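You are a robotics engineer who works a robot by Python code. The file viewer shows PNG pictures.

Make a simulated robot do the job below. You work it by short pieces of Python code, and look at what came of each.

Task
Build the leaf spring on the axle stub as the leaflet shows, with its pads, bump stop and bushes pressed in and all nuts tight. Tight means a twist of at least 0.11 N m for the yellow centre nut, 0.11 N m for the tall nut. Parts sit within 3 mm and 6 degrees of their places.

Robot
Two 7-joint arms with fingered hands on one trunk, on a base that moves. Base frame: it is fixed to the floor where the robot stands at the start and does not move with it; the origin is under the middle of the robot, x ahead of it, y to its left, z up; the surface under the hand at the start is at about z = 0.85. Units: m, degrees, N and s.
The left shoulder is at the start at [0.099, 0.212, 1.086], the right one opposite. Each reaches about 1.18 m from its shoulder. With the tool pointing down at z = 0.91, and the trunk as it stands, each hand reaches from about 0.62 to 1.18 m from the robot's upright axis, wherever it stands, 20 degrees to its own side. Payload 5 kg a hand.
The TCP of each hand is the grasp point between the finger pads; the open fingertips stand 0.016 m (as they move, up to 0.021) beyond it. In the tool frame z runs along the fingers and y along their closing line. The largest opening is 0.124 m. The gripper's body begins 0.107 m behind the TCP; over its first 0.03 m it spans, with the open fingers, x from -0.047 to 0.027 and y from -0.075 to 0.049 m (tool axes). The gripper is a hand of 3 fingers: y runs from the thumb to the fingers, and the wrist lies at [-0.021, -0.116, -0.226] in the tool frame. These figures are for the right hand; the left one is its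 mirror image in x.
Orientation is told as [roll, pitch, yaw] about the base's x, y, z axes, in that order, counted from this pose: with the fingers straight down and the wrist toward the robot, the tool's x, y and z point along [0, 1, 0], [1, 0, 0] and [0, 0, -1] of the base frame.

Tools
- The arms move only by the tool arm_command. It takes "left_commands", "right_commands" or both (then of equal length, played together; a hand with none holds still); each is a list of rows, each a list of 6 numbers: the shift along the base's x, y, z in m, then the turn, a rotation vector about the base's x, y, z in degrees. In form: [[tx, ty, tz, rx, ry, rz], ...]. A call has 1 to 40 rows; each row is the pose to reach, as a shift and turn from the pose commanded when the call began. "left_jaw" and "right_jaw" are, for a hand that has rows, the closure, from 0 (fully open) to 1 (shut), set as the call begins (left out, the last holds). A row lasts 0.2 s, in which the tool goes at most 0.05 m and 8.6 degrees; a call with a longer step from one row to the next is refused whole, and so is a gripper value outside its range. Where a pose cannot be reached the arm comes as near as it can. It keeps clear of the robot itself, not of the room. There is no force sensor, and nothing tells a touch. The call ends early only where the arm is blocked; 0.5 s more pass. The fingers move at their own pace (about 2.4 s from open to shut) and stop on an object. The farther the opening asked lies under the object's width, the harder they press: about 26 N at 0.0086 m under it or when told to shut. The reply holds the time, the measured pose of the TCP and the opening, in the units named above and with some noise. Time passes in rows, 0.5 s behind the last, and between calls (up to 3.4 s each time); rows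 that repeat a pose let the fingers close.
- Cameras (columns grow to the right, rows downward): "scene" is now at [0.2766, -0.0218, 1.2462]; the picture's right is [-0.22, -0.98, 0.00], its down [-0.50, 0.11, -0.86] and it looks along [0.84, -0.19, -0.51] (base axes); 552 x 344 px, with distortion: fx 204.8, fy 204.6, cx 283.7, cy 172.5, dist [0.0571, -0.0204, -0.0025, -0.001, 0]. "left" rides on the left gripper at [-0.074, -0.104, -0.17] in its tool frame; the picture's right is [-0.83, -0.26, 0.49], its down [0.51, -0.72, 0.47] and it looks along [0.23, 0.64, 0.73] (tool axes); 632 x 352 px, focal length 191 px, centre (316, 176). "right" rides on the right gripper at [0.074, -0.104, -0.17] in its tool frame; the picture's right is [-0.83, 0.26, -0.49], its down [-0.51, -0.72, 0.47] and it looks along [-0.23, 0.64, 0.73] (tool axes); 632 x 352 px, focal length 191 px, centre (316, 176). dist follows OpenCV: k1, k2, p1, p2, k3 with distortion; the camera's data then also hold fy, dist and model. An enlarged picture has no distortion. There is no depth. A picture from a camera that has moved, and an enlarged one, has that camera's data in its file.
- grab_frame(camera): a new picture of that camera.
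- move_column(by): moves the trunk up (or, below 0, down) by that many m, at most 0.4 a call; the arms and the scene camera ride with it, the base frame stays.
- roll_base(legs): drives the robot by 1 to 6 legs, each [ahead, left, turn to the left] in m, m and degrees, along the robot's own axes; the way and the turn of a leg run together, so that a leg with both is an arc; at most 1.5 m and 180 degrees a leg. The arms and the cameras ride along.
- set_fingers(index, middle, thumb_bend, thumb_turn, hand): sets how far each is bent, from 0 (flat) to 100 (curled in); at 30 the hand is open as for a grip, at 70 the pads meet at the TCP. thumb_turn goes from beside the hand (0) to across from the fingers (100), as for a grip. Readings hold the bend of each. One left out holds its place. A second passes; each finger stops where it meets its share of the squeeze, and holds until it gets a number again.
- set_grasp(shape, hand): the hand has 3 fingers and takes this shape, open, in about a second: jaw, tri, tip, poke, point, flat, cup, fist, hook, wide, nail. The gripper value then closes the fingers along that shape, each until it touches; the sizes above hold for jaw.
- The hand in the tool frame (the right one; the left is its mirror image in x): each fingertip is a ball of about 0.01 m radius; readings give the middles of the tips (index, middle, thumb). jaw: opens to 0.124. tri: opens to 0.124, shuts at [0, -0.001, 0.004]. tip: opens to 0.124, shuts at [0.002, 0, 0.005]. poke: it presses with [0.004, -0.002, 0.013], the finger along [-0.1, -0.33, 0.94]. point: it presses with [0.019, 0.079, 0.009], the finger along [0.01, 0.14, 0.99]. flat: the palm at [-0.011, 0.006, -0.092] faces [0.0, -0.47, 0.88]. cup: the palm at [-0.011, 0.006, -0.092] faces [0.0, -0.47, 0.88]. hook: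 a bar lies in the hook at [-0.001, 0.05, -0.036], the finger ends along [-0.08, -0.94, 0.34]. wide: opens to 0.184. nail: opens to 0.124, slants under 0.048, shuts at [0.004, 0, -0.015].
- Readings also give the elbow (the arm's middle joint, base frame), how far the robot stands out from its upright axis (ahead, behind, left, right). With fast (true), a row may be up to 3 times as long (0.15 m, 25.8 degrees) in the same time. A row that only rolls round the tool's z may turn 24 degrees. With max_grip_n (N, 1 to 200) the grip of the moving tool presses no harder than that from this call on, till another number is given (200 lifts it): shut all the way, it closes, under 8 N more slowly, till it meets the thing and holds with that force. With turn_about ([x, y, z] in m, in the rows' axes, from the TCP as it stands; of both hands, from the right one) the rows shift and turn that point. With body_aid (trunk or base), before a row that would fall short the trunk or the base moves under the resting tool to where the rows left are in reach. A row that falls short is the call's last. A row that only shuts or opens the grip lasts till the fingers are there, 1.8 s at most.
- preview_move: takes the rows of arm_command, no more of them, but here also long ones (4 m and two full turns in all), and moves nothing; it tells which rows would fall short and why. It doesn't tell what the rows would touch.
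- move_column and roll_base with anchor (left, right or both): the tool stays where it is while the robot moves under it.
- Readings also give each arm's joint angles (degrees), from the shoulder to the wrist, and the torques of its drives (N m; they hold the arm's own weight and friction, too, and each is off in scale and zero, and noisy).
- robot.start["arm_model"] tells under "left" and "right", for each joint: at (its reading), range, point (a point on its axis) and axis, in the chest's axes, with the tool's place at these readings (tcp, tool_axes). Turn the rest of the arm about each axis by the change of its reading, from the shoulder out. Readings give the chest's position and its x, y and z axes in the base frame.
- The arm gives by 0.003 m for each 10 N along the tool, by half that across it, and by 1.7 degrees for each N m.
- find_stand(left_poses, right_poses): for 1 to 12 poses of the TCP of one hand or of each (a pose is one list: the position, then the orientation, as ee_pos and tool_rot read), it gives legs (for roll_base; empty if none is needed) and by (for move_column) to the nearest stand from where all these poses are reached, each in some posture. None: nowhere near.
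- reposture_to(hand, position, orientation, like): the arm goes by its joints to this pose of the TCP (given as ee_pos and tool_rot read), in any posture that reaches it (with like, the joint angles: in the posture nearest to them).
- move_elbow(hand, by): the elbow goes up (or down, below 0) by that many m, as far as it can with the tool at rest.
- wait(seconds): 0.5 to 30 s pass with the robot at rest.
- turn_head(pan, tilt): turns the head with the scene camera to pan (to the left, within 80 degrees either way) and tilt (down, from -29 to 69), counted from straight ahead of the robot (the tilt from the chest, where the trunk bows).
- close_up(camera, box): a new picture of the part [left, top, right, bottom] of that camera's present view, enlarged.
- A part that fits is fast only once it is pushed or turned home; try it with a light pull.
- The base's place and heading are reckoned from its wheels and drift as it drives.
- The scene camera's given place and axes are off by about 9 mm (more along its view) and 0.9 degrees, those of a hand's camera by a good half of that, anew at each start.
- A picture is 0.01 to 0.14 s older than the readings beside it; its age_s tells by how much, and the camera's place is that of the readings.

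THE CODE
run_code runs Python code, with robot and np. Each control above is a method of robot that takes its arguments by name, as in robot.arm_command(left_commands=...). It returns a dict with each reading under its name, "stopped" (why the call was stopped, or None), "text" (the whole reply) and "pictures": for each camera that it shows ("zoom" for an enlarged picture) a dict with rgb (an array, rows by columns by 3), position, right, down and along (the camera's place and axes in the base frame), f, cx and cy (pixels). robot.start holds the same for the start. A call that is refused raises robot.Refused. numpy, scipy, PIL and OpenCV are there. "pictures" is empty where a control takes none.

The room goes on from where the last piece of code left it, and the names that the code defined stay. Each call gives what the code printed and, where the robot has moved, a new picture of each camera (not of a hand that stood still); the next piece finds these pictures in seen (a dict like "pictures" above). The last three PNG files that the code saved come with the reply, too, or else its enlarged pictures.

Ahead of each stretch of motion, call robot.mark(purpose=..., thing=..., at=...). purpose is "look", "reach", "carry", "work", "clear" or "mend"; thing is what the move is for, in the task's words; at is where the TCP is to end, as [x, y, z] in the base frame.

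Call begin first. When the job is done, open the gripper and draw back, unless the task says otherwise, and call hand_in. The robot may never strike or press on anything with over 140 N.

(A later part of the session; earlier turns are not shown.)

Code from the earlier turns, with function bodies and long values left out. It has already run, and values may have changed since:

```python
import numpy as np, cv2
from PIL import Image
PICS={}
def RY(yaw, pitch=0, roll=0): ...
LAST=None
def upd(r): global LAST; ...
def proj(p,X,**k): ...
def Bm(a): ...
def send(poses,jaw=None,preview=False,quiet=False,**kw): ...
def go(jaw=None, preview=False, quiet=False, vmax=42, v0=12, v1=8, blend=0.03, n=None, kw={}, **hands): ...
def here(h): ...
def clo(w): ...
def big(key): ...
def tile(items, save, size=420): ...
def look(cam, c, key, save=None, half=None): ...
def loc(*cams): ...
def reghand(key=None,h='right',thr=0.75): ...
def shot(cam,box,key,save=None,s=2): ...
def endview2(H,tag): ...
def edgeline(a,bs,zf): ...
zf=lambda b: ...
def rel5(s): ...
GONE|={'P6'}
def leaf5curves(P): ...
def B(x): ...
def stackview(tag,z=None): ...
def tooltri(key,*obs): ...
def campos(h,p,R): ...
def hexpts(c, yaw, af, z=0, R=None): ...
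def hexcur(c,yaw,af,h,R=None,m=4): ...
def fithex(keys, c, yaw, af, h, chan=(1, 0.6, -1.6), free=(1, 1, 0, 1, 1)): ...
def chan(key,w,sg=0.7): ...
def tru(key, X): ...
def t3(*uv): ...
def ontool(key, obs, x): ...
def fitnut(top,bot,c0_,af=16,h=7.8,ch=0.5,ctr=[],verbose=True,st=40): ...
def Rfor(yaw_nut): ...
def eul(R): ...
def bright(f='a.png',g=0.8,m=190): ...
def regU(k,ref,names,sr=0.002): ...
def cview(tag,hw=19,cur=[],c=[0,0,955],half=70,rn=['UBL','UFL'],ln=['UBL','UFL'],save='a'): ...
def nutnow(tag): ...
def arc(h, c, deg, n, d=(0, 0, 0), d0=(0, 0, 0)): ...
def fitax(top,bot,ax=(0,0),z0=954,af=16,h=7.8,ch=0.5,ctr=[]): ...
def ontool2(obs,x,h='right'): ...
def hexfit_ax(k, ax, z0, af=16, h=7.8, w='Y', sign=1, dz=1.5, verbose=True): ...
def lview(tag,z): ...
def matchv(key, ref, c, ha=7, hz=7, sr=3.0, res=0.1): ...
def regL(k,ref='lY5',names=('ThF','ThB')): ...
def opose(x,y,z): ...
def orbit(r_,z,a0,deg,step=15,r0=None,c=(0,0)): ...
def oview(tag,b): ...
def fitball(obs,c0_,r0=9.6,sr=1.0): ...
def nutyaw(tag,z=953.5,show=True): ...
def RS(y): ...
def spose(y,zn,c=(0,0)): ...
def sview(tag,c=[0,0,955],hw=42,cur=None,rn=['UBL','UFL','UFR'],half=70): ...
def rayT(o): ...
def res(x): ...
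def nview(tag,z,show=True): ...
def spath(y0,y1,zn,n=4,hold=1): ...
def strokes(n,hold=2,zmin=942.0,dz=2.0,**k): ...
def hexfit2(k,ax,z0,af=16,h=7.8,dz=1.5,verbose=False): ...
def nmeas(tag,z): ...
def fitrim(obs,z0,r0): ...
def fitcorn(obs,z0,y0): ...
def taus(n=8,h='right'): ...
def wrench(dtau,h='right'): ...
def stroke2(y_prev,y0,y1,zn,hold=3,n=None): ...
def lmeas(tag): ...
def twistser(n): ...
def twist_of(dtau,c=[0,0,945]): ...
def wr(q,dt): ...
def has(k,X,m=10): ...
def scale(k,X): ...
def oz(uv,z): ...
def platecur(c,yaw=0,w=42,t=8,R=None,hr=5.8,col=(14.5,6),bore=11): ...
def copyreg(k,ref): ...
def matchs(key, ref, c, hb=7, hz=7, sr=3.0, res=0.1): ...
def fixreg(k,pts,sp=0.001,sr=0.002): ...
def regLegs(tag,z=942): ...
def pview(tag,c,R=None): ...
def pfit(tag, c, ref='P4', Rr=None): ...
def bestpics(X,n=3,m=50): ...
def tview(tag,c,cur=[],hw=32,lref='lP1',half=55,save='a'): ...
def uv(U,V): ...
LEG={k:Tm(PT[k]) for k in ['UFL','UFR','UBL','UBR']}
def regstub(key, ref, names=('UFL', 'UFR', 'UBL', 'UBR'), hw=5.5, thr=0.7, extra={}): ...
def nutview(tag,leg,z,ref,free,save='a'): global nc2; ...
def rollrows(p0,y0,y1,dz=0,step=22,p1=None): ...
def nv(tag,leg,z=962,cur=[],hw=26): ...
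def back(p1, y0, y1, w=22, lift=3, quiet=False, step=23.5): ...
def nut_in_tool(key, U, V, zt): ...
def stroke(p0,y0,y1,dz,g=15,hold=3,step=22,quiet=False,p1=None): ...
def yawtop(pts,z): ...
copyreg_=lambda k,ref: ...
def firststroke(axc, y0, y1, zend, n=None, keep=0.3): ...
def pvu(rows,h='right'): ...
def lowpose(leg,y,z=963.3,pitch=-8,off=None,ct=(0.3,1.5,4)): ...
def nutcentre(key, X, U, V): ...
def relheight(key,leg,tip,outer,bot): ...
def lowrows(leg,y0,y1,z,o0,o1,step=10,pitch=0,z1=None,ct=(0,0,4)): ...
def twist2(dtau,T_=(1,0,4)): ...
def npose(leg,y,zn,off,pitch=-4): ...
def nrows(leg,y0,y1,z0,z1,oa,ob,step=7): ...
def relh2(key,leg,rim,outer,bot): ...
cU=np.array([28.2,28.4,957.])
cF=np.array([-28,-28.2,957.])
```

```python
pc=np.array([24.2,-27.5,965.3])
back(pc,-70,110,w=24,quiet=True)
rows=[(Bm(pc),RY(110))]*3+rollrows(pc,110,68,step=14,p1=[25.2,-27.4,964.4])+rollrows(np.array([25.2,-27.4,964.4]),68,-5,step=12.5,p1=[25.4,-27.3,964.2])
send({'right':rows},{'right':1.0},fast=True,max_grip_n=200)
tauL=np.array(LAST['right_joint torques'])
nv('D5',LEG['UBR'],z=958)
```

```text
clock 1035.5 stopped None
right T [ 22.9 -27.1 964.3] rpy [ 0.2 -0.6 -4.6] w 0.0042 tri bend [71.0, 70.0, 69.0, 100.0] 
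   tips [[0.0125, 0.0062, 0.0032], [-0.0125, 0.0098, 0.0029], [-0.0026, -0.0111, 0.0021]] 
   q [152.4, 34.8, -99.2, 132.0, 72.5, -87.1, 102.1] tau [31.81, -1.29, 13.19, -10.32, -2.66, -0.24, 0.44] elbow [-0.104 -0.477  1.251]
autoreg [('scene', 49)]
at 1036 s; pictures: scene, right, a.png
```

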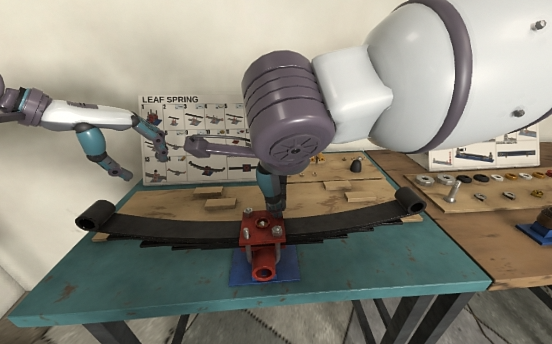

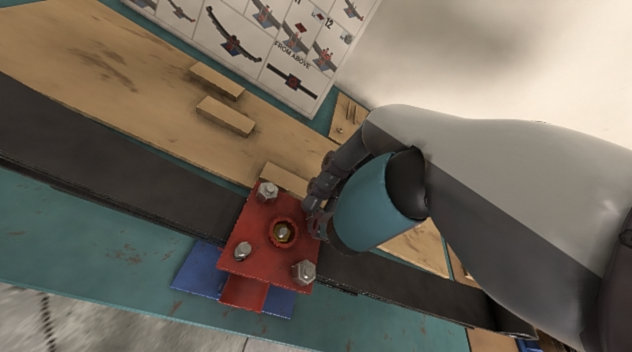

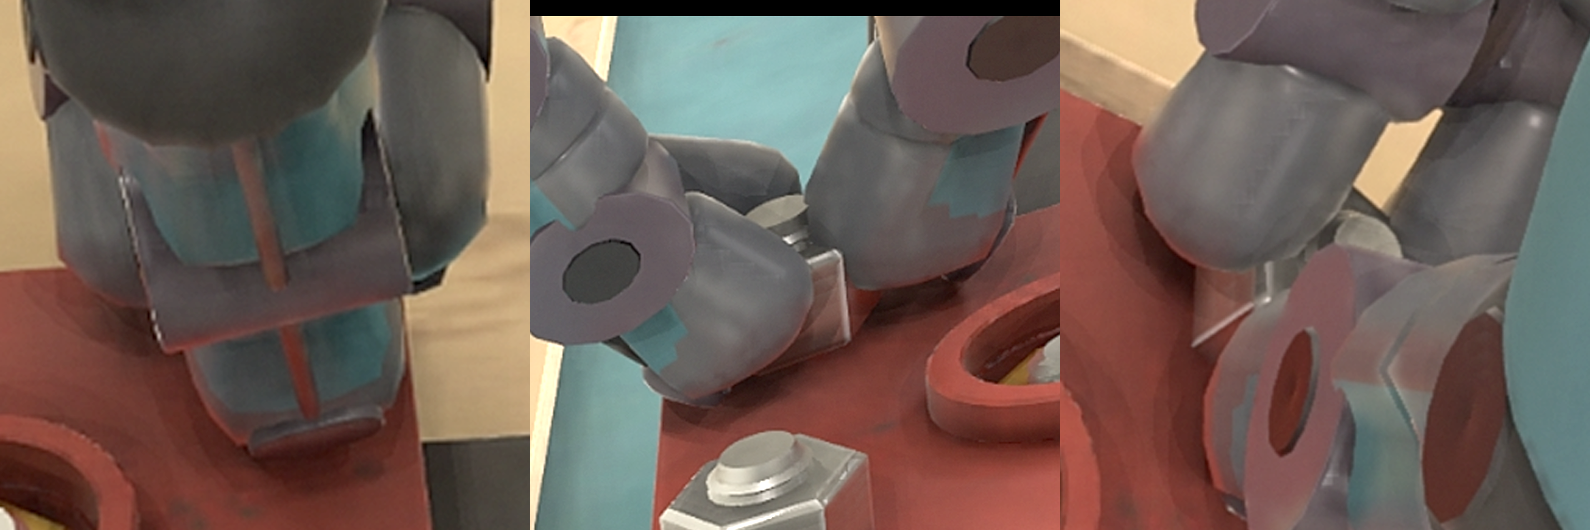

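```python
TL=np.vstack([tauL,twistser(3)]); print(TL)
c=np.array([28.2,-27.8,957.])
tile([('lD5',c,16,hexcur([28.2,-27.8,960.7],25,17,12.5)),('lD5',c,16,[]),('rD5',c,16,[])],'a',size=530); bright('a.png')
```

```text
[[ 31.81  -1.29  13.19 -10.32  -2.66  -0.24   0.44]
 [ 31.76  -2.01  15.55 -10.17  -3.08   0.09   0.52]
 [ 31.86  -2.33  14.39 -10.33  -2.97   0.23   0.61]
 [ 31.92  -2.88  15.06 -10.44  -3.03   0.19   0.47]]
at 1037 s; pictures: scene, a.png
```

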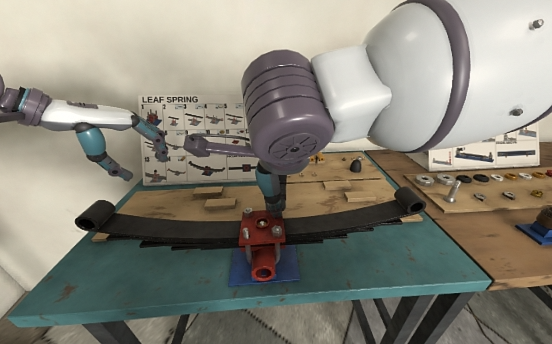

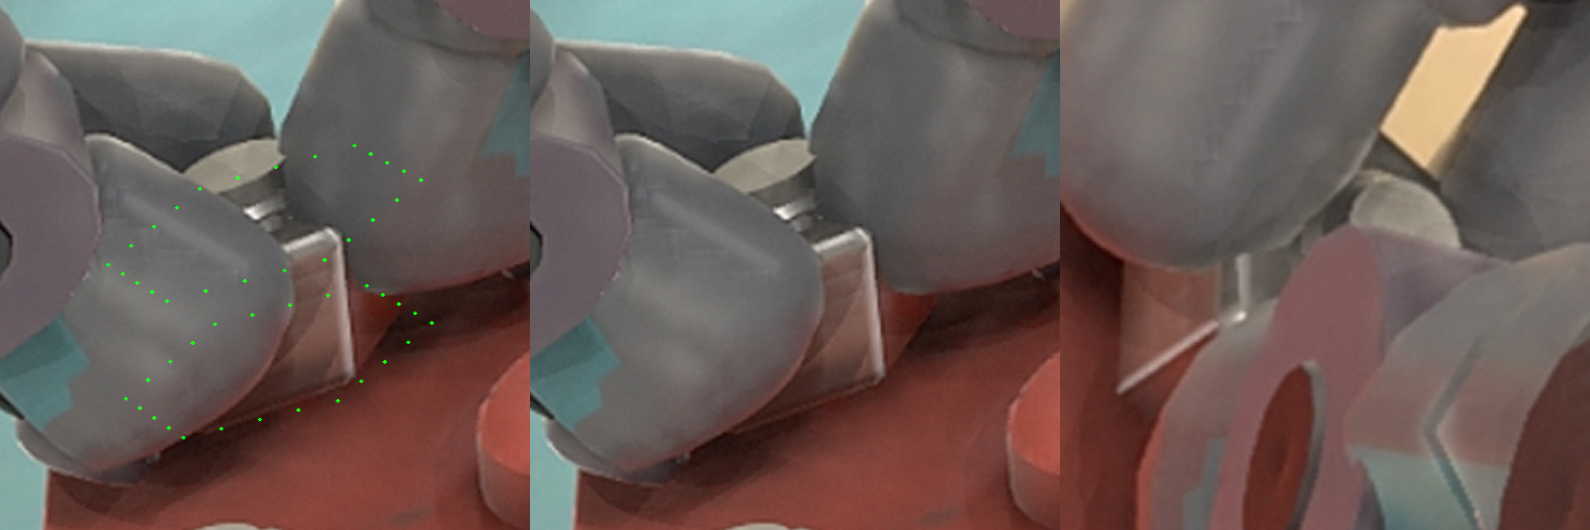

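```python
p,R=here('right')
send({'right':[(Bm(p),R)]*3},{'right':clo(26)})
TU=np.vstack([LAST['right_joint torques'],twistser(3)]); print(TU)
print(twist2(TL-TU.mean(0),(0,0,4)))
nv('D6',LEG['UBR'],z=958,cur=hexcur([28.2,-27.8,960.7],33,17,12.5))
```

```text
clock 1038.8 stopped None
right T [ 25.7 -26.9 966.8] rpy [ 0.2  0.  -4.9] w 0.0258 tri bend [61.0, 62.0, 61.0, 100.0] 
   tips [[0.0122, 0.0225, 0.0044], [-0.0137, 0.023, 0.0044], [-0.0004, -0.0241, 0.0045]] 
   q [152.2, 34.6, -99.0, 131.3, 73.1, -87.1, 101.8] tau [29.66, -2.42, 13.26, -6.44, -1.13, -0.27, -0.01] elbow [-0.104 -0.477  1.248]
[[29.66 -2.42 13.26 -6.44 -1.13 -0.27 -0.01]
 [29.56 -2.6  13.68 -6.46 -1.1  -0.35  0.13]
 [30.54 -2.59 13.09 -7.44 -1.12 -0.2   0.15]
 [30.56 -2.89 13.87 -6.01 -1.19 -0.38  0.11]]
(array([-0.17, -0.14, -0.23, -0.07]), array([[5.3, 1.2, 2.8],
       [6.6, 2.7, 3.5],
       [6.2, 3.2, 3.3],
       [6.3, 3. , 3.4]]))
autoreg [('scene', 44)]
at 1041 s; pictures: scene, right, a.png
```

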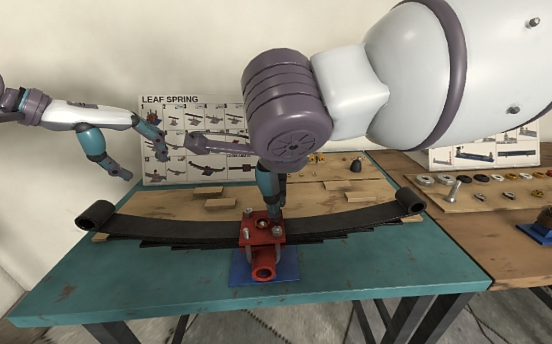

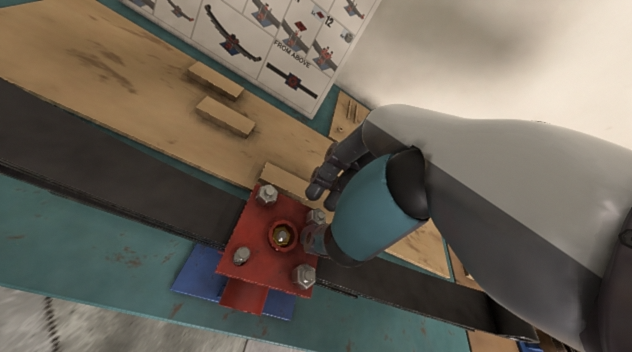

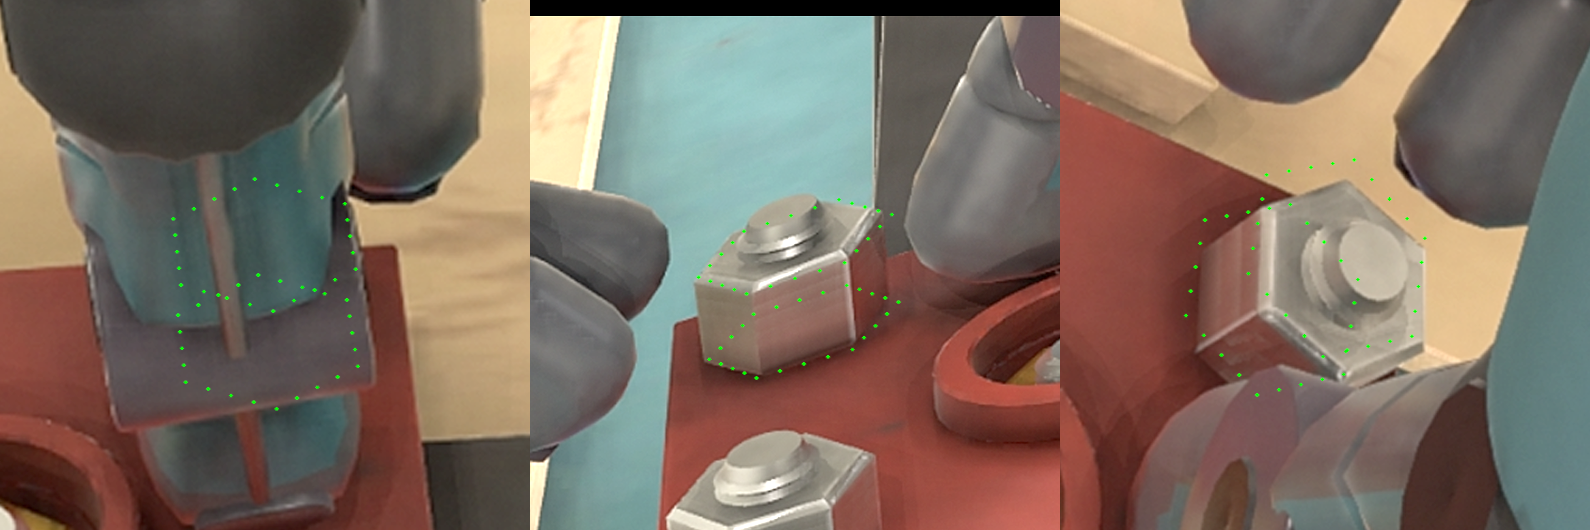

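```python
look('right',[0,0,955],'rD6w',half=70); regstub('rD6w','rB20w',names=('UFL','UFR','UBL'))
c=np.array([28.2,-27.8,958.])
look('right',c,'rD6n',half=22); look('left',c,'lD6n',half=16); copyreg('lD6n','lP8')
tile([('rD6n',c,15,[]),('lD6n',c,15,[])],'a',size=780)
```

```text
regstub 2 res [0.9, 2.7] true TCP [ 29.  -26.7 964.1] cmd [ 25.4 -27.3 964.2]
at 1045 s; pictures: a.png
```

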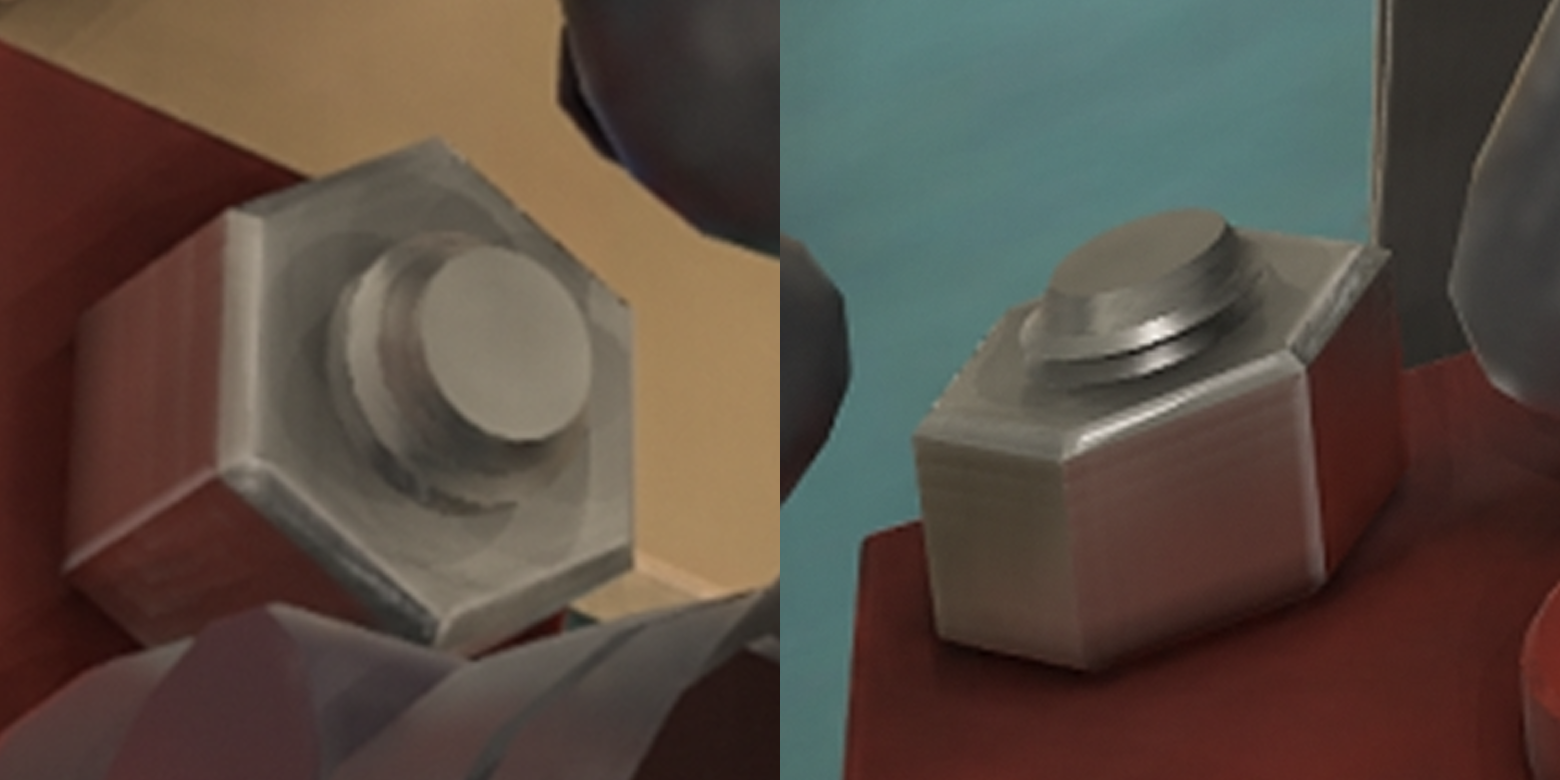

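```python
relh2('rD6n',LEG['UBR'],[(420,335),(450,270),(495,246),(560,278),(591,350),(575,412),(525,441),(455,412)],[(226,209),(438,136),(632,303),(635,566),(219,472)],[(78,318),(62,574)])
relh2('lD6n',LEG['UBR'],[(1049,283),(1085,242),(1140,215),(1200,208),(1230,228),(1195,264),(1130,289),(1075,296)],[(914,437),(1062,461),(1306,371),(1390,252)],[(938,640),(1087,671),(1326,588)])
```

```text
rD6n shoulder below tip 5.27 yaw 41.3 af 17.03 h 12.18 r 3.49 rms px 2.4
lD6n shoulder below tip 5.29 yaw 41.0 af 16.93 h 12.25 r 3.61 rms px 1.4
at 1045 s; pictures: none, as the robot has not moved
```

```python
cF=np.array([-28,-28.2,958.]); cU=np.array([28.2,28.4,958.])
look('right',cF,'rD6f',half=22); look('right',cU,'rD6u',half=22)
tile([('rD6f',cF,15,[]),('rD6u',cU,15,[])],'a',size=780)
```

```text
at 1049 s; pictures: a.png
```

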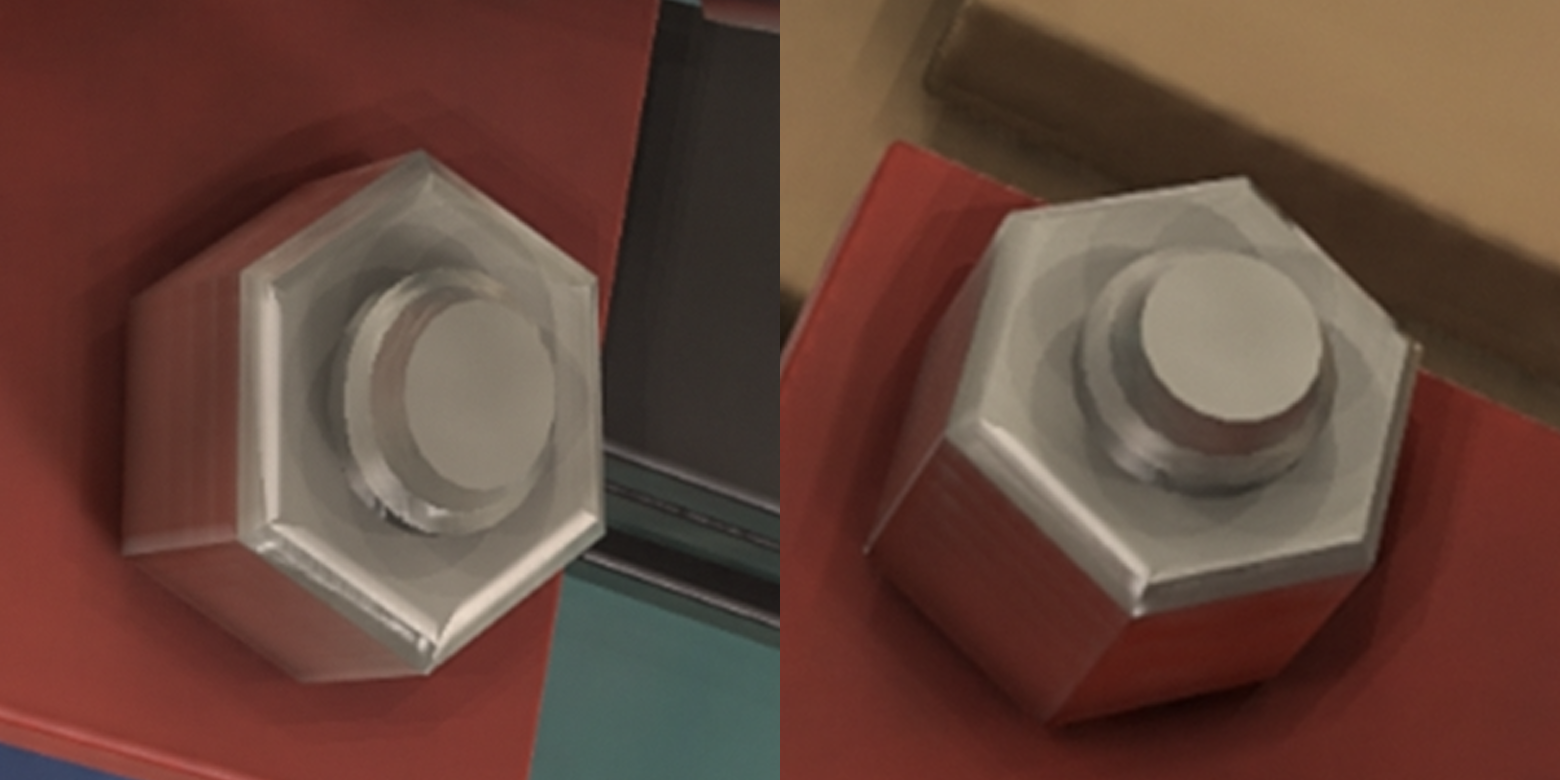

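```python
relh2('rD6f',LEG['UFR'],[(403,395),(420,335),(475,298),(530,322),(555,395),(540,455),(485,490),(425,460)],[(242,272),(421,150),(597,277),(605,535),(429,673),(238,541)],[(133,302),(123,554),(303,682)])
relh2('rD6u',LEG['UBL'],[(1141,335),(1165,275),(1230,251),(1295,280),(1321,345),(1300,400),(1240,422),(1170,395)],[(1006,213),(1248,177),(1421,346),(1373,565),(1134,617),(945,438)],[(866,552),(1049,724),(1271,680)])
```

```text
rD6f shoulder below tip 5.17 yaw 45.3 af 17.09 h 12.04 r 3.55 rms px 1.1
rD6u shoulder below tip 5.23 yaw 37.6 af 17.07 h 12.19 r 3.56 rms px 2.1
at 1049 s; pictures: none, as the robot has not moved
```

```python
ks=list(PICS.keys()); i0=ks.index('lP8')
print({k:(type(v).__name__) for k,v in PICS['lD6'].items()})
out=[]
for k in ks[i0:]:
    P_=PICS[k]
    try: u=proj(k,Bm([28.2,28.4,957.]))
    except Exception as e: continue
    H,W=P_['rgb'].shape[:2]
    if 20<u[0]<W-20 and 20<u[1]<H-20: out.append((k,P_.get('t',P_.get('clock',None)),round(P_['f'])))
print(out)
```

```text
{'position': 'ndarray', 'right': 'ndarray', 'down': 'ndarray', 'along': 'ndarray', 'f': 'float', 'cx': 'float', 'cy': 'float', 'age_s': 'float', 'rgb': 'ndarray', 'cam': 'str', 's': 'int', 'read': 'dict', 'stand': 'int', 'pose': 'str', 'tcp': 'tuple', 'tips': 'ndarray', 'tcp0': 'tuple', 'Rn': 'ndarray'}
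[('sP8', None, 1034), ('rP8', None, 478), ('rA13w', None, 557), ('rA14w', None, 557), ('sB1z', None, 1742), ('sB5', None, 1742), ('sB6', None, 1742), ('sB7', None, 1742), ('sB8', None, 1719), ('sB9', None, 1742), ('sB10', None, 1742), ('sB11', None, 1742), ('sB12', None, 1719), ('sB13', None, 1742), ('sB14', None, 1742), ('sB15', None, 1719), ('auto_scene_875.9', None, 635), ('sB16', None, 1719), ('sB17', None, 1719), ('sB18', None, 1742), ('sB19', None, 1742), ('auto_scene_892.0', None, 635), ('sB20', None, 1742), ('auto_scene_898.3', None, 635), ('rB20w', None, 557), ('sB21', None, 1742), ('sB22', None, 1742), ('sB23', None, 1742), ('sB24', None, 1717), ('auto_scene_920.3', None, 635), ('sB25', None, 1742), ('auto_scene_922.9', None, 635), ('sB26', None, 1742), ('sB27', None, 1742), ('auto_scene_928.2', None, 635), ('sB28', None, 1742), ('auto_scene_931.6', None, 635), ('sB29', None, 1742), ('auto_scene_934.4', None, 635), ('sB30', None, 1742), ('auto_scene_940.3', None, 635), ('sB30z', None, 1742), ('sB31', None, 1742), ('sB32', None, 1742), ('auto_scene_947.0', None, 635), ('rB34w', None, 557), ('sB34', None, 1717), ('auto_scene_960.9', None, 635), ('sB34z', None, 1574), ('sB35', None, 1742), ('sB36', None, 1742), ('auto_scene_972.4', None, 635), ('auto_scene_984.1', None, 635), ('auto_scene_989.5', None, 635), ('auto_scene_1028.1', None, 635), ('rD5', None, 1037), ('rD6', None, 1037), ('rD6w', None, 478)]
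at 1049 s; pictures: none, as the robot has not moved
```

```python
out=[]
for k in ks[i0:]:
    P_=PICS[k]
    if P_['cam']!='left': continue
    try: u=proj(k,Bm([28.2,28.4,957.]))
    except Exception as e: continue
    H,W=P_['rgb'].shape[:2]; H*=P_['s']; W*=P_['s']
    if 20<u[0]<W-20 and 20<u[1]<H-5: out.append((k,P_['read'].get('clock',P_['read'].get('time')),round(P_['f'])))
print(out); print(list(PICS['lD6']['read'].keys())[:12])
```

```text
[('lP8', None, 740), ('lA1', None, 1123), ('lA5', None, 1375), ('lA6', None, 1375), ('lA7', None, 1375), ('lA8', None, 1375), ('lA9', None, 1375), ('lA10', None, 1375), ('lA11', None, 1375), ('lA12', None, 1375), ('lA13', None, 1375), ('lA14', None, 1375), ('lA15', None, 1375), ('lA16', None, 1375), ('lA17', None, 1375), ('lA18', None, 1375), ('lA19', None, 1375), ('lA20', None, 1375), ('lA21', None, 1375), ('lUBL', None, 2174), ('lD1', None, 1375), ('lD2', None, 1375), ('lD3', None, 1375), ('lD4', None, 1375), ('lD4u', None, 1644), ('lD5', None, 1375), ('lD6', None, 1375)]
['stopped', '7.19 times; it has an f, cx and cy of its own']
at 1049 s; pictures: none, as the robot has not moved
```

```python
sk=['sB1z','sB5','sB7','sB9','sB11','sB13','sB15','sB17','sB19','sB21','sB23','sB25','sB27','sB29','sB31','sB34','sB36','sD4u']
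rowsim=[]
for j in range(0,18,6):
    tile([(k,cU,13,[]) for k in sk[j:j+6]],'t',size=266); rowsim.append(np.array(Image.open('t.png')))
Image.fromarray(np.vstack(rowsim)).save('a.png'); import os; os.remove('t.png')
print([ (k,PICS[k]['pose']) for k in sk])
```

```text
[('sB1z', 'scene@802.4'), ('sB5', 'scene@809.0'), ('sB7', 'scene@829.1'), ('sB9', 'scene@853.1'), ('sB11', 'scene@860.7'), ('sB13', 'scene@870.1'), ('sB15', 'scene@875.9'), ('sB17', 'scene@885.0'), ('sB19', 'scene@892.0'), ('sB21', 'scene@902.7'), ('sB23', 'scene@913.8'), ('sB25', 'scene@922.9'), ('sB27', 'scene@928.2'), ('sB29', 'scene@934.4'), ('sB31', 'scene@944.0'), ('sB34', 'scene@960.9'), ('sB36', 'scene@968.6'), ('sD4u', 'scene@1028.1')]
at 1049 s; pictures: a.png
```

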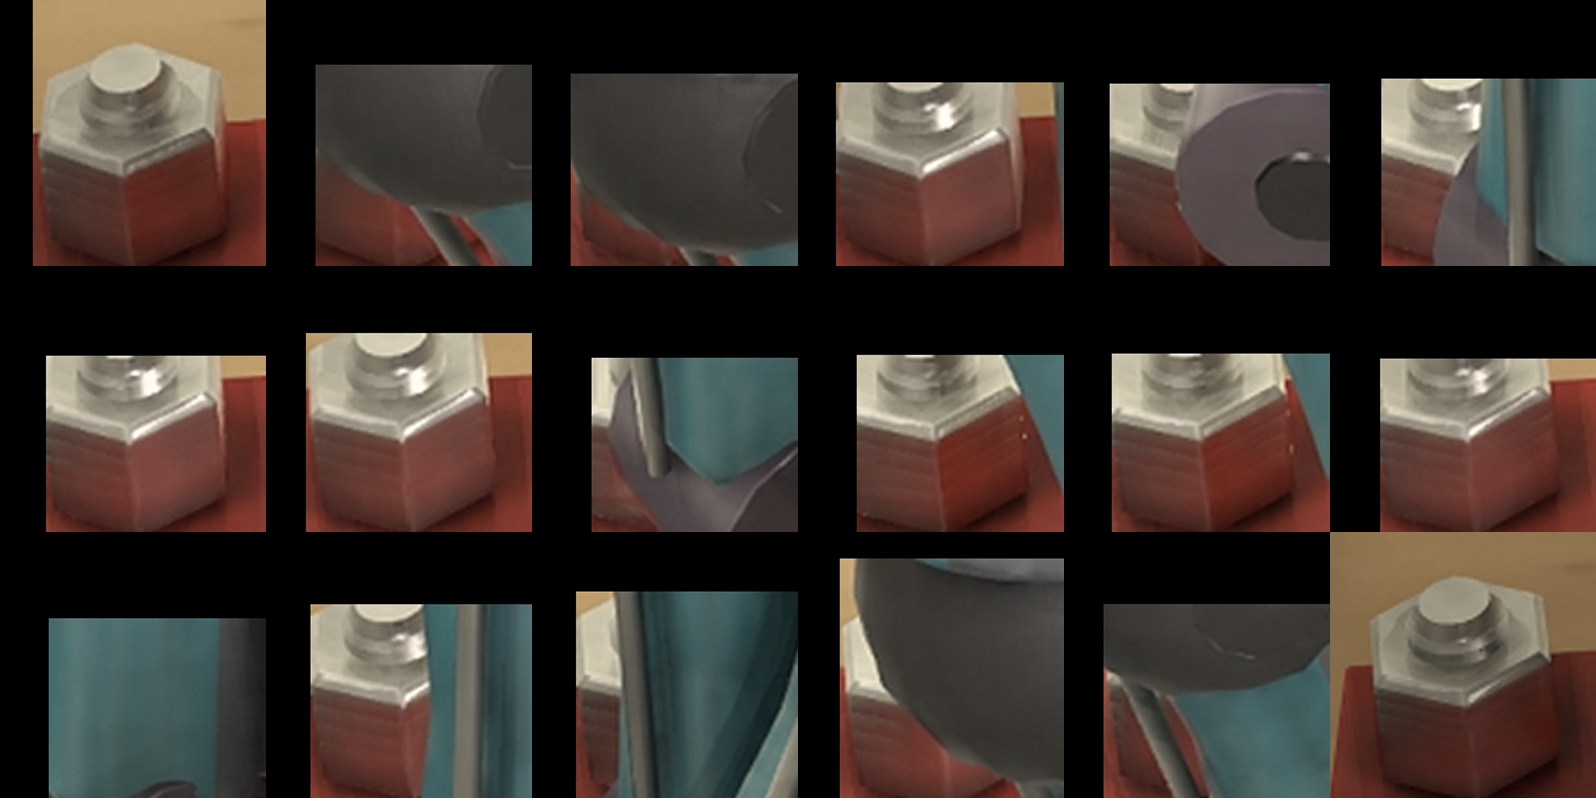

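```python
print([ (k,PICS[k]['pose']) for k in ks if k.startswith('sA') or k.startswith('lA2') or k in('lUBL',)])
look('scene',cU,'sD6u',half=14); loc('scene')
sk=['sB1z','sB9','sB15','sB17','sB21','sB23','sB25','sD4u']
rowsim=[]
for j in range(0,8,4):
    tile([(k,cU,12,[]) for k in sk[j:j+4]],'t',size=400); rowsim.append(np.array(Image.open('t.png')))
Image.fromarray(np.vstack(rowsim)).save('a.png'); os.remove('t.png')
```

```text
[('sA1', 'scene@702.6'), ('sA1z', 'scene@702.6'), ('sA2z', 'scene@703.4'), ('sA3z', 'scene@704.3'), ('sA4z', 'scene@705.2'), ('sA5', 'scene@707.5'), ('sA6', 'scene@712.5'), ('sA7', 'scene@716.9'), ('sA8', 'scene@736.7'), ('sA9', 'scene@741.5'), ('sA10', 'scene@746.3'), ('sA11', 'scene@751.6'), ('sA12', 'scene@755.2'), ('sA13', 'scene@756.3'), ('sA14', 'scene@757.8'), ('sA15', 'scene@763.9'), ('sA16', 'scene@767.1'), ('sA17', 'scene@770.2'), ('sA18', 'scene@773.2'), ('sA19', 'scene@779.2'), ('sA20', 'scene@782.0'), ('lA20', 'left@782.0'), ('sA21', 'scene@784.9'), ('lA21', 'left@784.9'), ('lUBL', 'left@954.8')]
autoreg [('scene', 47)]
at 1053 s; pictures: a.png
```

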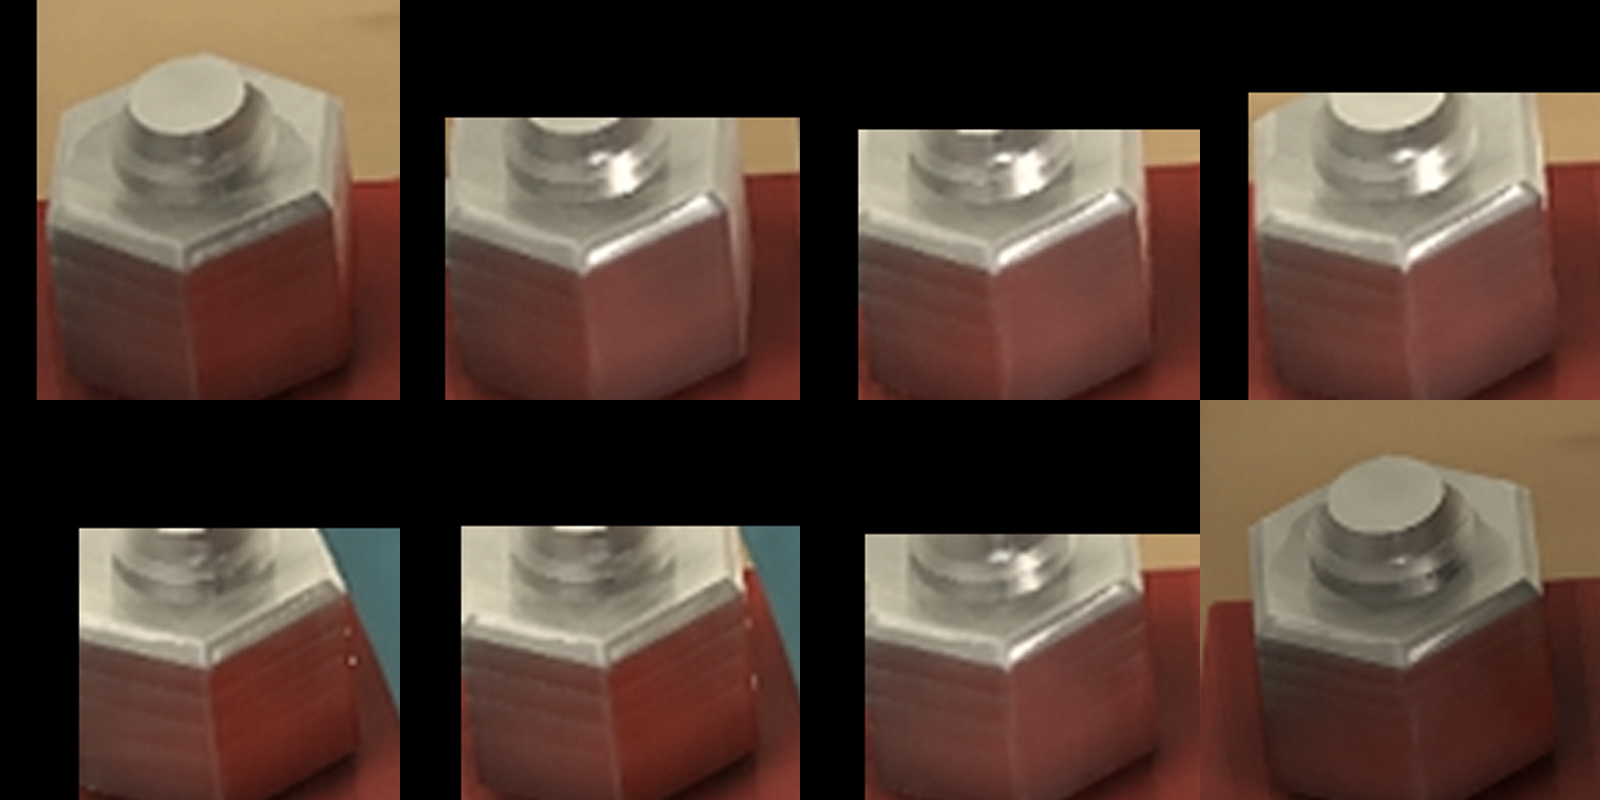

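```python
for k in ks:
    if k.startswith('rB') and 'tips' in PICS[k]: print(k,PICS[k]['pose'],(PICS[k]['tips']*1000).round(1).tolist())
print(GONE)
Image.fromarray(big('rN3v')).save('a.png')
```

```text
rB1w right@802.4 [[14.0, 8.5, 4.4], [-12.4, 9.9, 3.0], [0.0, -14.1, 2.7]]
rB1z right@802.4 [[14.0, 8.5, 4.4], [-12.4, 9.9, 3.0], [0.0, -14.1, 2.7]]
rB2w right@803.3 [[14.0, 8.5, 4.4], [-12.4, 9.9, 3.0], [0.0, -14.1, 2.7]]
rB2z right@803.3 [[14.0, 8.5, 4.4], [-12.4, 9.9, 3.0], [0.0, -14.1, 2.7]]
rB3w right@804.3 [[14.0, 8.5, 4.4], [-12.4, 9.9, 3.0], [0.0, -14.1, 2.7]]
rB3z right@804.3 [[14.0, 8.5, 4.4], [-12.4, 9.9, 3.0], [0.0, -14.1, 2.7]]
rB4w right@805.4 [[12.2, 8.5, 4.5], [-12.4, 9.9, 3.0], [0.0, -14.1, 2.7]]
rB4z right@805.4 [[12.2, 8.5, 4.5], [-12.4, 9.9, 3.0], [0.0, -14.1, 2.7]]
rB5 right@809.0 [[12.6, 7.7, 5.2], [-12.9, 7.9, 4.5], [0.0, -14.1, 2.7]]
rB6 right@814.7 [[12.4, 20.1, 4.9], [-12.4, 20.3, 5.2], [0.5, -20.8, 2.8]]
rB7 right@829.1 [[13.8, 8.8, 5.9], [-12.8, 5.9, 3.5], [0.8, -15.8, 3.1]]
rB8 right@848.6 [[13.4, 10.0, 5.5], [-13.2, 7.8, 4.6], [-1.8, -16.3, 2.7]]
rB9 right@853.1 [[12.1, 21.5, 5.5], [-13.3, 19.2, 5.3], [0.1, -22.3, 3.3]]
rB10 right@859.0 [[9.3, -7.4, 0.7], [-12.0, 10.5, 8.2], [-14.3, 6.0, -4.9]]
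rB11 right@860.7 [[11.7, 21.7, 5.3], [-12.6, 22.3, 4.7], [-0.1, -23.5, 4.1]]
rB12 right@862.6 [[12.6, 19.7, 4.1], [-11.9, 18.7, 4.4], [0.1, -19.7, 4.3]]
rB12w right@862.6 [[12.6, 19.7, 4.1], [-11.9, 18.7, 4.4], [0.1, -19.7, 4.3]]
rB13 right@870.1 [[12.8, 5.7, 4.4], [-14.0, -0.2, 1.0], [-7.9, -5.3, 1.0]]
rB14 right@873.1 [[12.5, 22.1, 5.1], [-11.8, 23.3, 4.3], [0.3, -24.0, 4.1]]
rB14z right@873.1 [[12.5, 22.1, 5.1], [-11.8, 23.3, 4.3], [0.3, -24.0, 4.1]]
rB15 right@875.9 [[12.8, 5.6, 4.9], [-13.2, 7.0, 3.9], [-0.3, -12.5, 2.2]]
rB16 right@879.0 [[12.9, 7.8, 6.1], [-13.0, 8.2, 6.9], [-0.7, -16.2, 4.0]]
rB16w right@879.0 [[12.9, 7.8, 6.1], [-13.0, 8.2, 6.9], [-0.7, -16.2, 4.0]]
rB17w right@885.0 [[11.4, 3.5, 4.1], [-13.7, 3.0, 2.5], [1.5, -12.3, 3.5]]
rB17 right@885.0 [[11.4, 3.5, 4.1], [-13.7, 3.0, 2.5], [1.5, -12.3, 3.5]]
rB18 right@888.2 [[11.6, 5.9, 4.4], [-12.6, 17.5, 4.4], [-0.2, -15.9, 5.2]]
rB19 right@892.0 [[12.6, 3.3, 2.6], [-13.4, -1.0, -0.4], [-3.9, -7.0, 3.3]]
rB20 right@898.3 [[2.5, 22.2, 5.0], [-13.2, -4.1, -57.2], [0.2, -23.1, 3.6]]
rB20w right@898.3 [[2.5, 22.2, 5.0], [-13.2, -4.1, -57.2], [0.2, -23.1, 3.6]]
rB20z right@898.3 [[2.5, 22.2, 5.0], [-13.2, -4.1, -57.2], [0.2, -23.1, 3.6]]
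rB21 right@902.7 [[5.2, 9.1, 4.4], [-12.9, -2.1, -71.6], [-6.9, -11.2, 1.9]]
rB22 right@908.2 [[1.9, 21.5, 5.3], [-12.7, -4.5, -57.0], [-0.1, -22.7, 2.6]]
rB23 right@913.8 [[3.8, 11.4, 5.0], [-13.1, -2.9, -70.3], [-5.3, -10.4, 1.7]]
rB24w right@920.3 [[11.9, 20.2, 4.8], [-12.3, 21.1, 5.2], [0.5, -23.1, 3.2]]
rB24 right@920.3 [[11.9, 20.2, 4.8], [-12.3, 21.1, 5.2], [0.5, -23.1, 3.2]]
rB25 right@922.9 [[9.6, 8.3, 3.5], [-15.5, 10.1, 5.0], [0.0, -14.0, 4.3]]
rB26 right@925.4 [[7.0, 10.1, 4.0], [-15.5, 10.1, 5.0], [0.3, -14.2, 4.2]]
rB27 right@928.2 [[9.2, 9.7, 4.4], [-15.9, 11.4, 5.0], [-0.4, -15.9, 1.6]]
rB28 right@931.6 [[9.3, 22.6, 4.4], [-16.2, 21.9, 4.4], [0.5, -25.2, 3.1]]
rB29 right@934.4 [[9.3, 22.6, 4.4], [-15.5, 10.3, 3.6], [4.3, -6.9, 1.6]]
rB30 right@940.3 [[4.9, 18.3, -15.1], [-12.8, -3.9, -57.2], [3.0, -21.1, -17.0]]
rB30z right@940.3 [[4.9, 18.3, -15.1], [-12.8, -3.9, -57.2], [3.0, -21.1, -17.0]]
rB31 right@944.0 [[5.3, 14.5, -14.1], [-13.2, -4.2, -61.8], [2.1, -17.8, -16.0]]
rB32 right@947.0 [[5.8, 14.0, -14.4], [-12.8, -3.0, -70.1], [-0.1, -18.0, -16.0]]
rB32z right@947.0 [[5.8, 14.0, -14.4], [-12.8, -3.0, -70.1], [-0.1, -18.0, -16.0]]
rB33z right@954.8 [[10.8, 14.2, -14.2], [-13.2, -1.9, -71.3], [3.8, -16.3, -16.7]]
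rB34w right@960.9 [[11.0, 21.2, 5.6], [-11.2, 19.6, 4.9], [-0.9, -22.4, 3.5]]
rB34 right@960.9 [[11.0, 21.2, 5.6], [-11.2, 19.6, 4.9], [-0.9, -22.4, 3.5]]
rB35 right@963.8 [[11.2, 11.1, 2.9], [-12.3, -1.1, -0.5], [-4.4, -10.0, 1.1]]
rB36w right@968.6 [[12.0, 23.4, 5.3], [-13.2, 25.5, 4.9], [0.4, -25.5, 3.0]]
rB36 right@968.6 [[12.0, 23.4, 5.3], [-13.2, 25.5, 4.9], [0.4, -25.5, 3.0]]
rBS1 right@972.4 [[12.0, 23.4, 5.3], [-13.2, 25.5, 4.9], [0.4, -25.5, 3.0]]
rBU1 right@972.4 [[12.0, 23.4, 5.3], [-13.2, 25.5, 4.9], [0.4, -25.5, 3.0]]
{'N1', 'P6', 'P2', 'P1', 'N4', 'P5', 'HBL', 'HFR', 'N2', 'Y', 'HFL', 'HBR', 'P3', 'P4'}
at 1053 s; pictures: a.png
```

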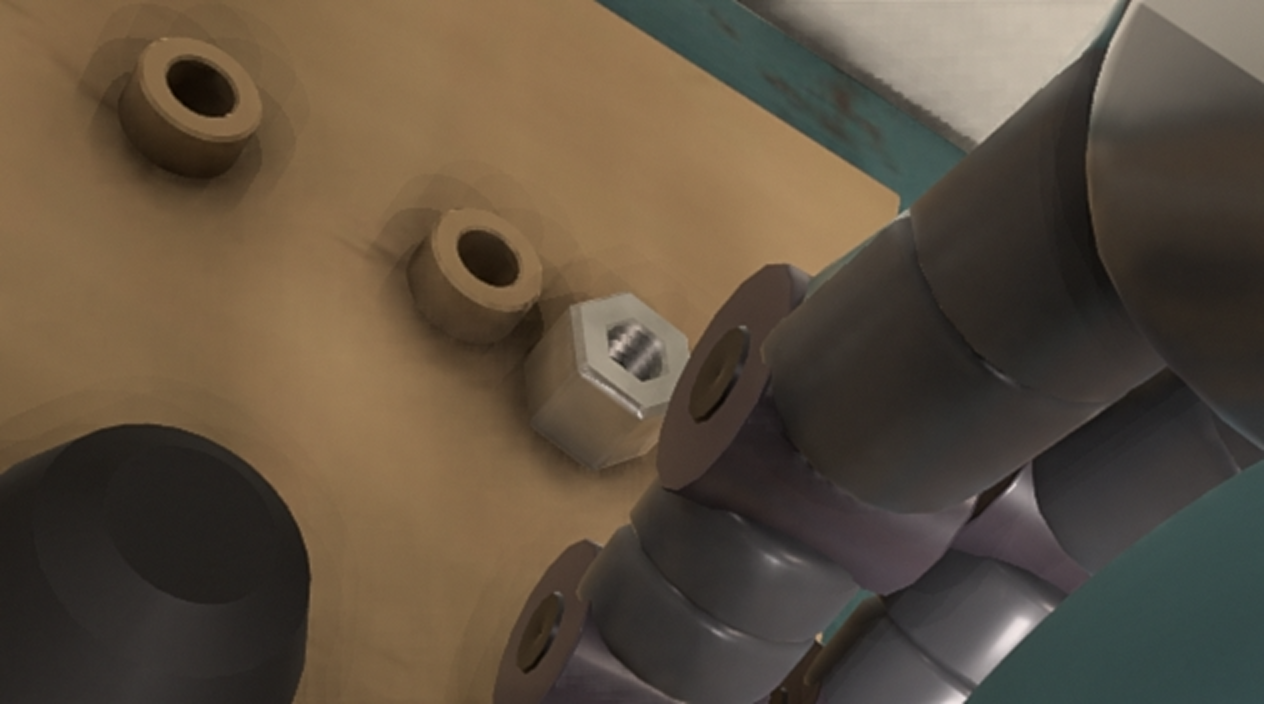

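```python
N3=np.array([421.5,-380.4,870.3])
robot.mark(purpose='reach',thing='tall nut',at=list(Bm([420.3,-382.4,873.5])))
p,R=here('right')
go(right=[(p+[0,0,28],R),(np.array([90,-85,1000.]),RY(-7))],v1=20,quiet=True)
upd(robot.set_grasp(shape='tip',hand='right'))
W=[(np.array([330,-330,975.]),RY(-11)),(np.array([420.3,-382.4,930.]),RY(-11)),(np.array([420.3,-382.4,890.]),RY(-11))]
go(right=W,preview=True)
go(right=W,jaw={'right':clo(29)},v0=20)
print(reghand())
tview('E1',N3-[0,0,5],cur=hexcur(N3-[0,0,.8],49.1,17,12))
```

```text
16 rows: every row is in reach
right fingertips at the last pose, as now bent (base frame): [[0.962, -0.551, 0.888], [0.89, -0.52, 0.943], [0.844, -0.473, 0.888]]
clock 1058.6 stopped None
right T [ 419.5 -382.1  890.9] rpy [  0.1   0.  -11. ] w 0.0275 tip bend [60.0, 93.0, 62.0, 100.0] 
   tips [[0.0011, 0.0243, 0.0053], [-0.0136, -0.0043, -0.0566], [0.0002, -0.0252, 0.0041]] 
   q [135.7, 43.7, -100.1, 70.5, 73.1, -59.6, 43.5] tau [44.04, -3.59, 15.75, -3.05, -0.67, 0.95, 0.06] elbow [-0.112 -0.543  1.122]
hand reg 2 pts, res 0.8 true TCP [ 421.3 -381.7  891.2] read [ 418.7 -383.1  891.1] cmd [ 420.3 -382.4  890. ]
[ 421.255  -381.7266  891.1529]
at 1059 s; pictures: scene, right, a.png
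```

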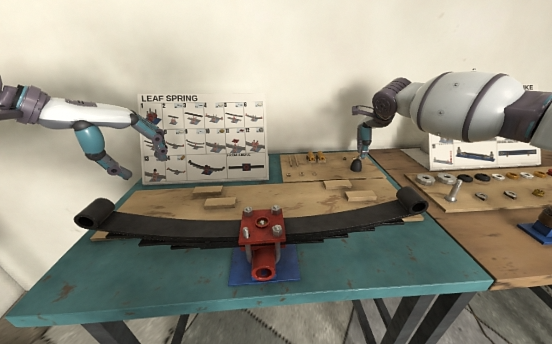

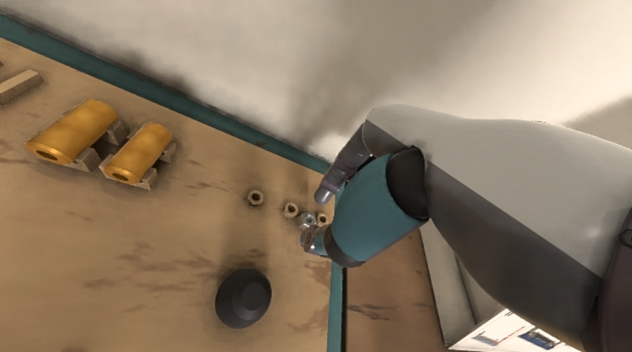

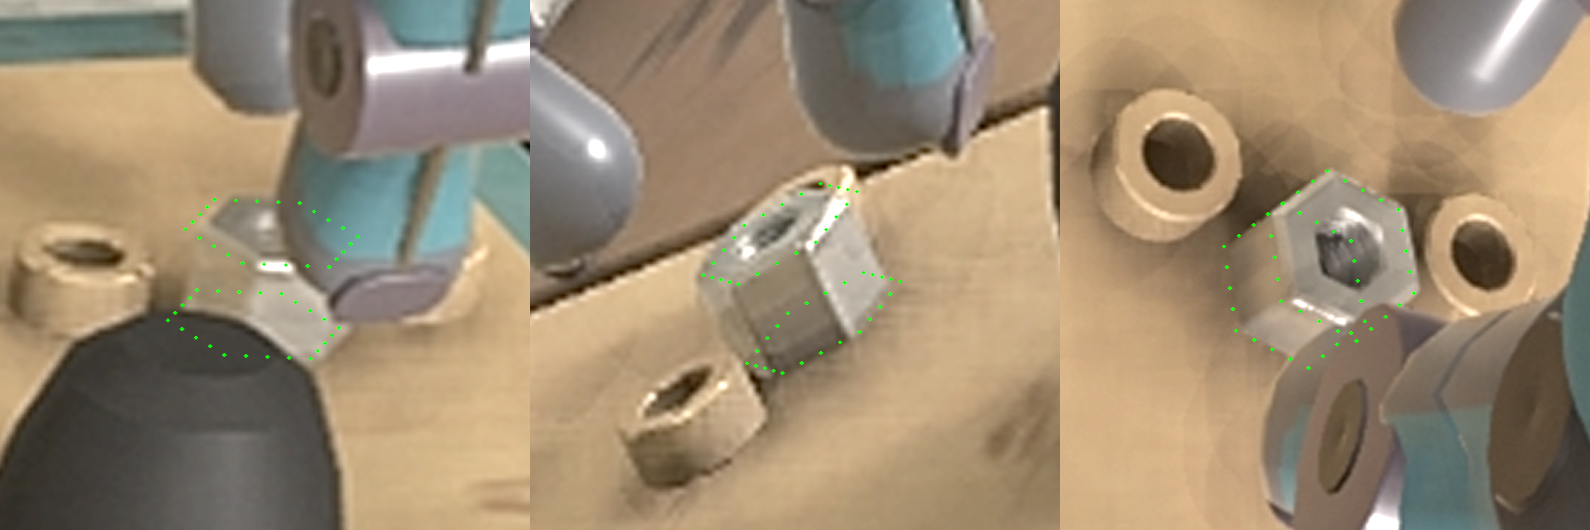

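```python
look('right',[430,-200,875],'rBU2',half=70); look('right',[355,-327,885],'rBS2',half=45); shot('right',[0,40,440,330],'rE1w')
p,R=here('right')
rows=[(Bm([420.4,-382.3,z]),R) for z in (883,877,873.2)]
send({'right':rows},quiet=True)
send({'right':[rows[-1]]*6},{'right':1.0},max_grip_n=5)
tview('E2',N3-[0,0,5],cur=hexcur(N3-[0,0,.8],49.1,17,12))
```

```text
clock 1061.2 stopped None
right T [ 417.9 -382.6  875.7] rpy [  0.2  -0.1 -11. ] w 0.016 tip bend [64.0, 97.0, 66.0, 100.0] 
   tips [[0.0028, 0.0181, 0.0044], [-0.0138, -0.0042, -0.0637], [0.0009, -0.0155, 0.0023]] 
   q [134.5, 43.8, -100.1, 70.7, 72.2, -58.7, 44.1] tau [42.04, -4.18, 15.84, -3.1, -0.47, 0.63, 0.04] elbow [-0.111 -0.539  1.118]
at 1061 s; pictures: scene, right, a.png
```

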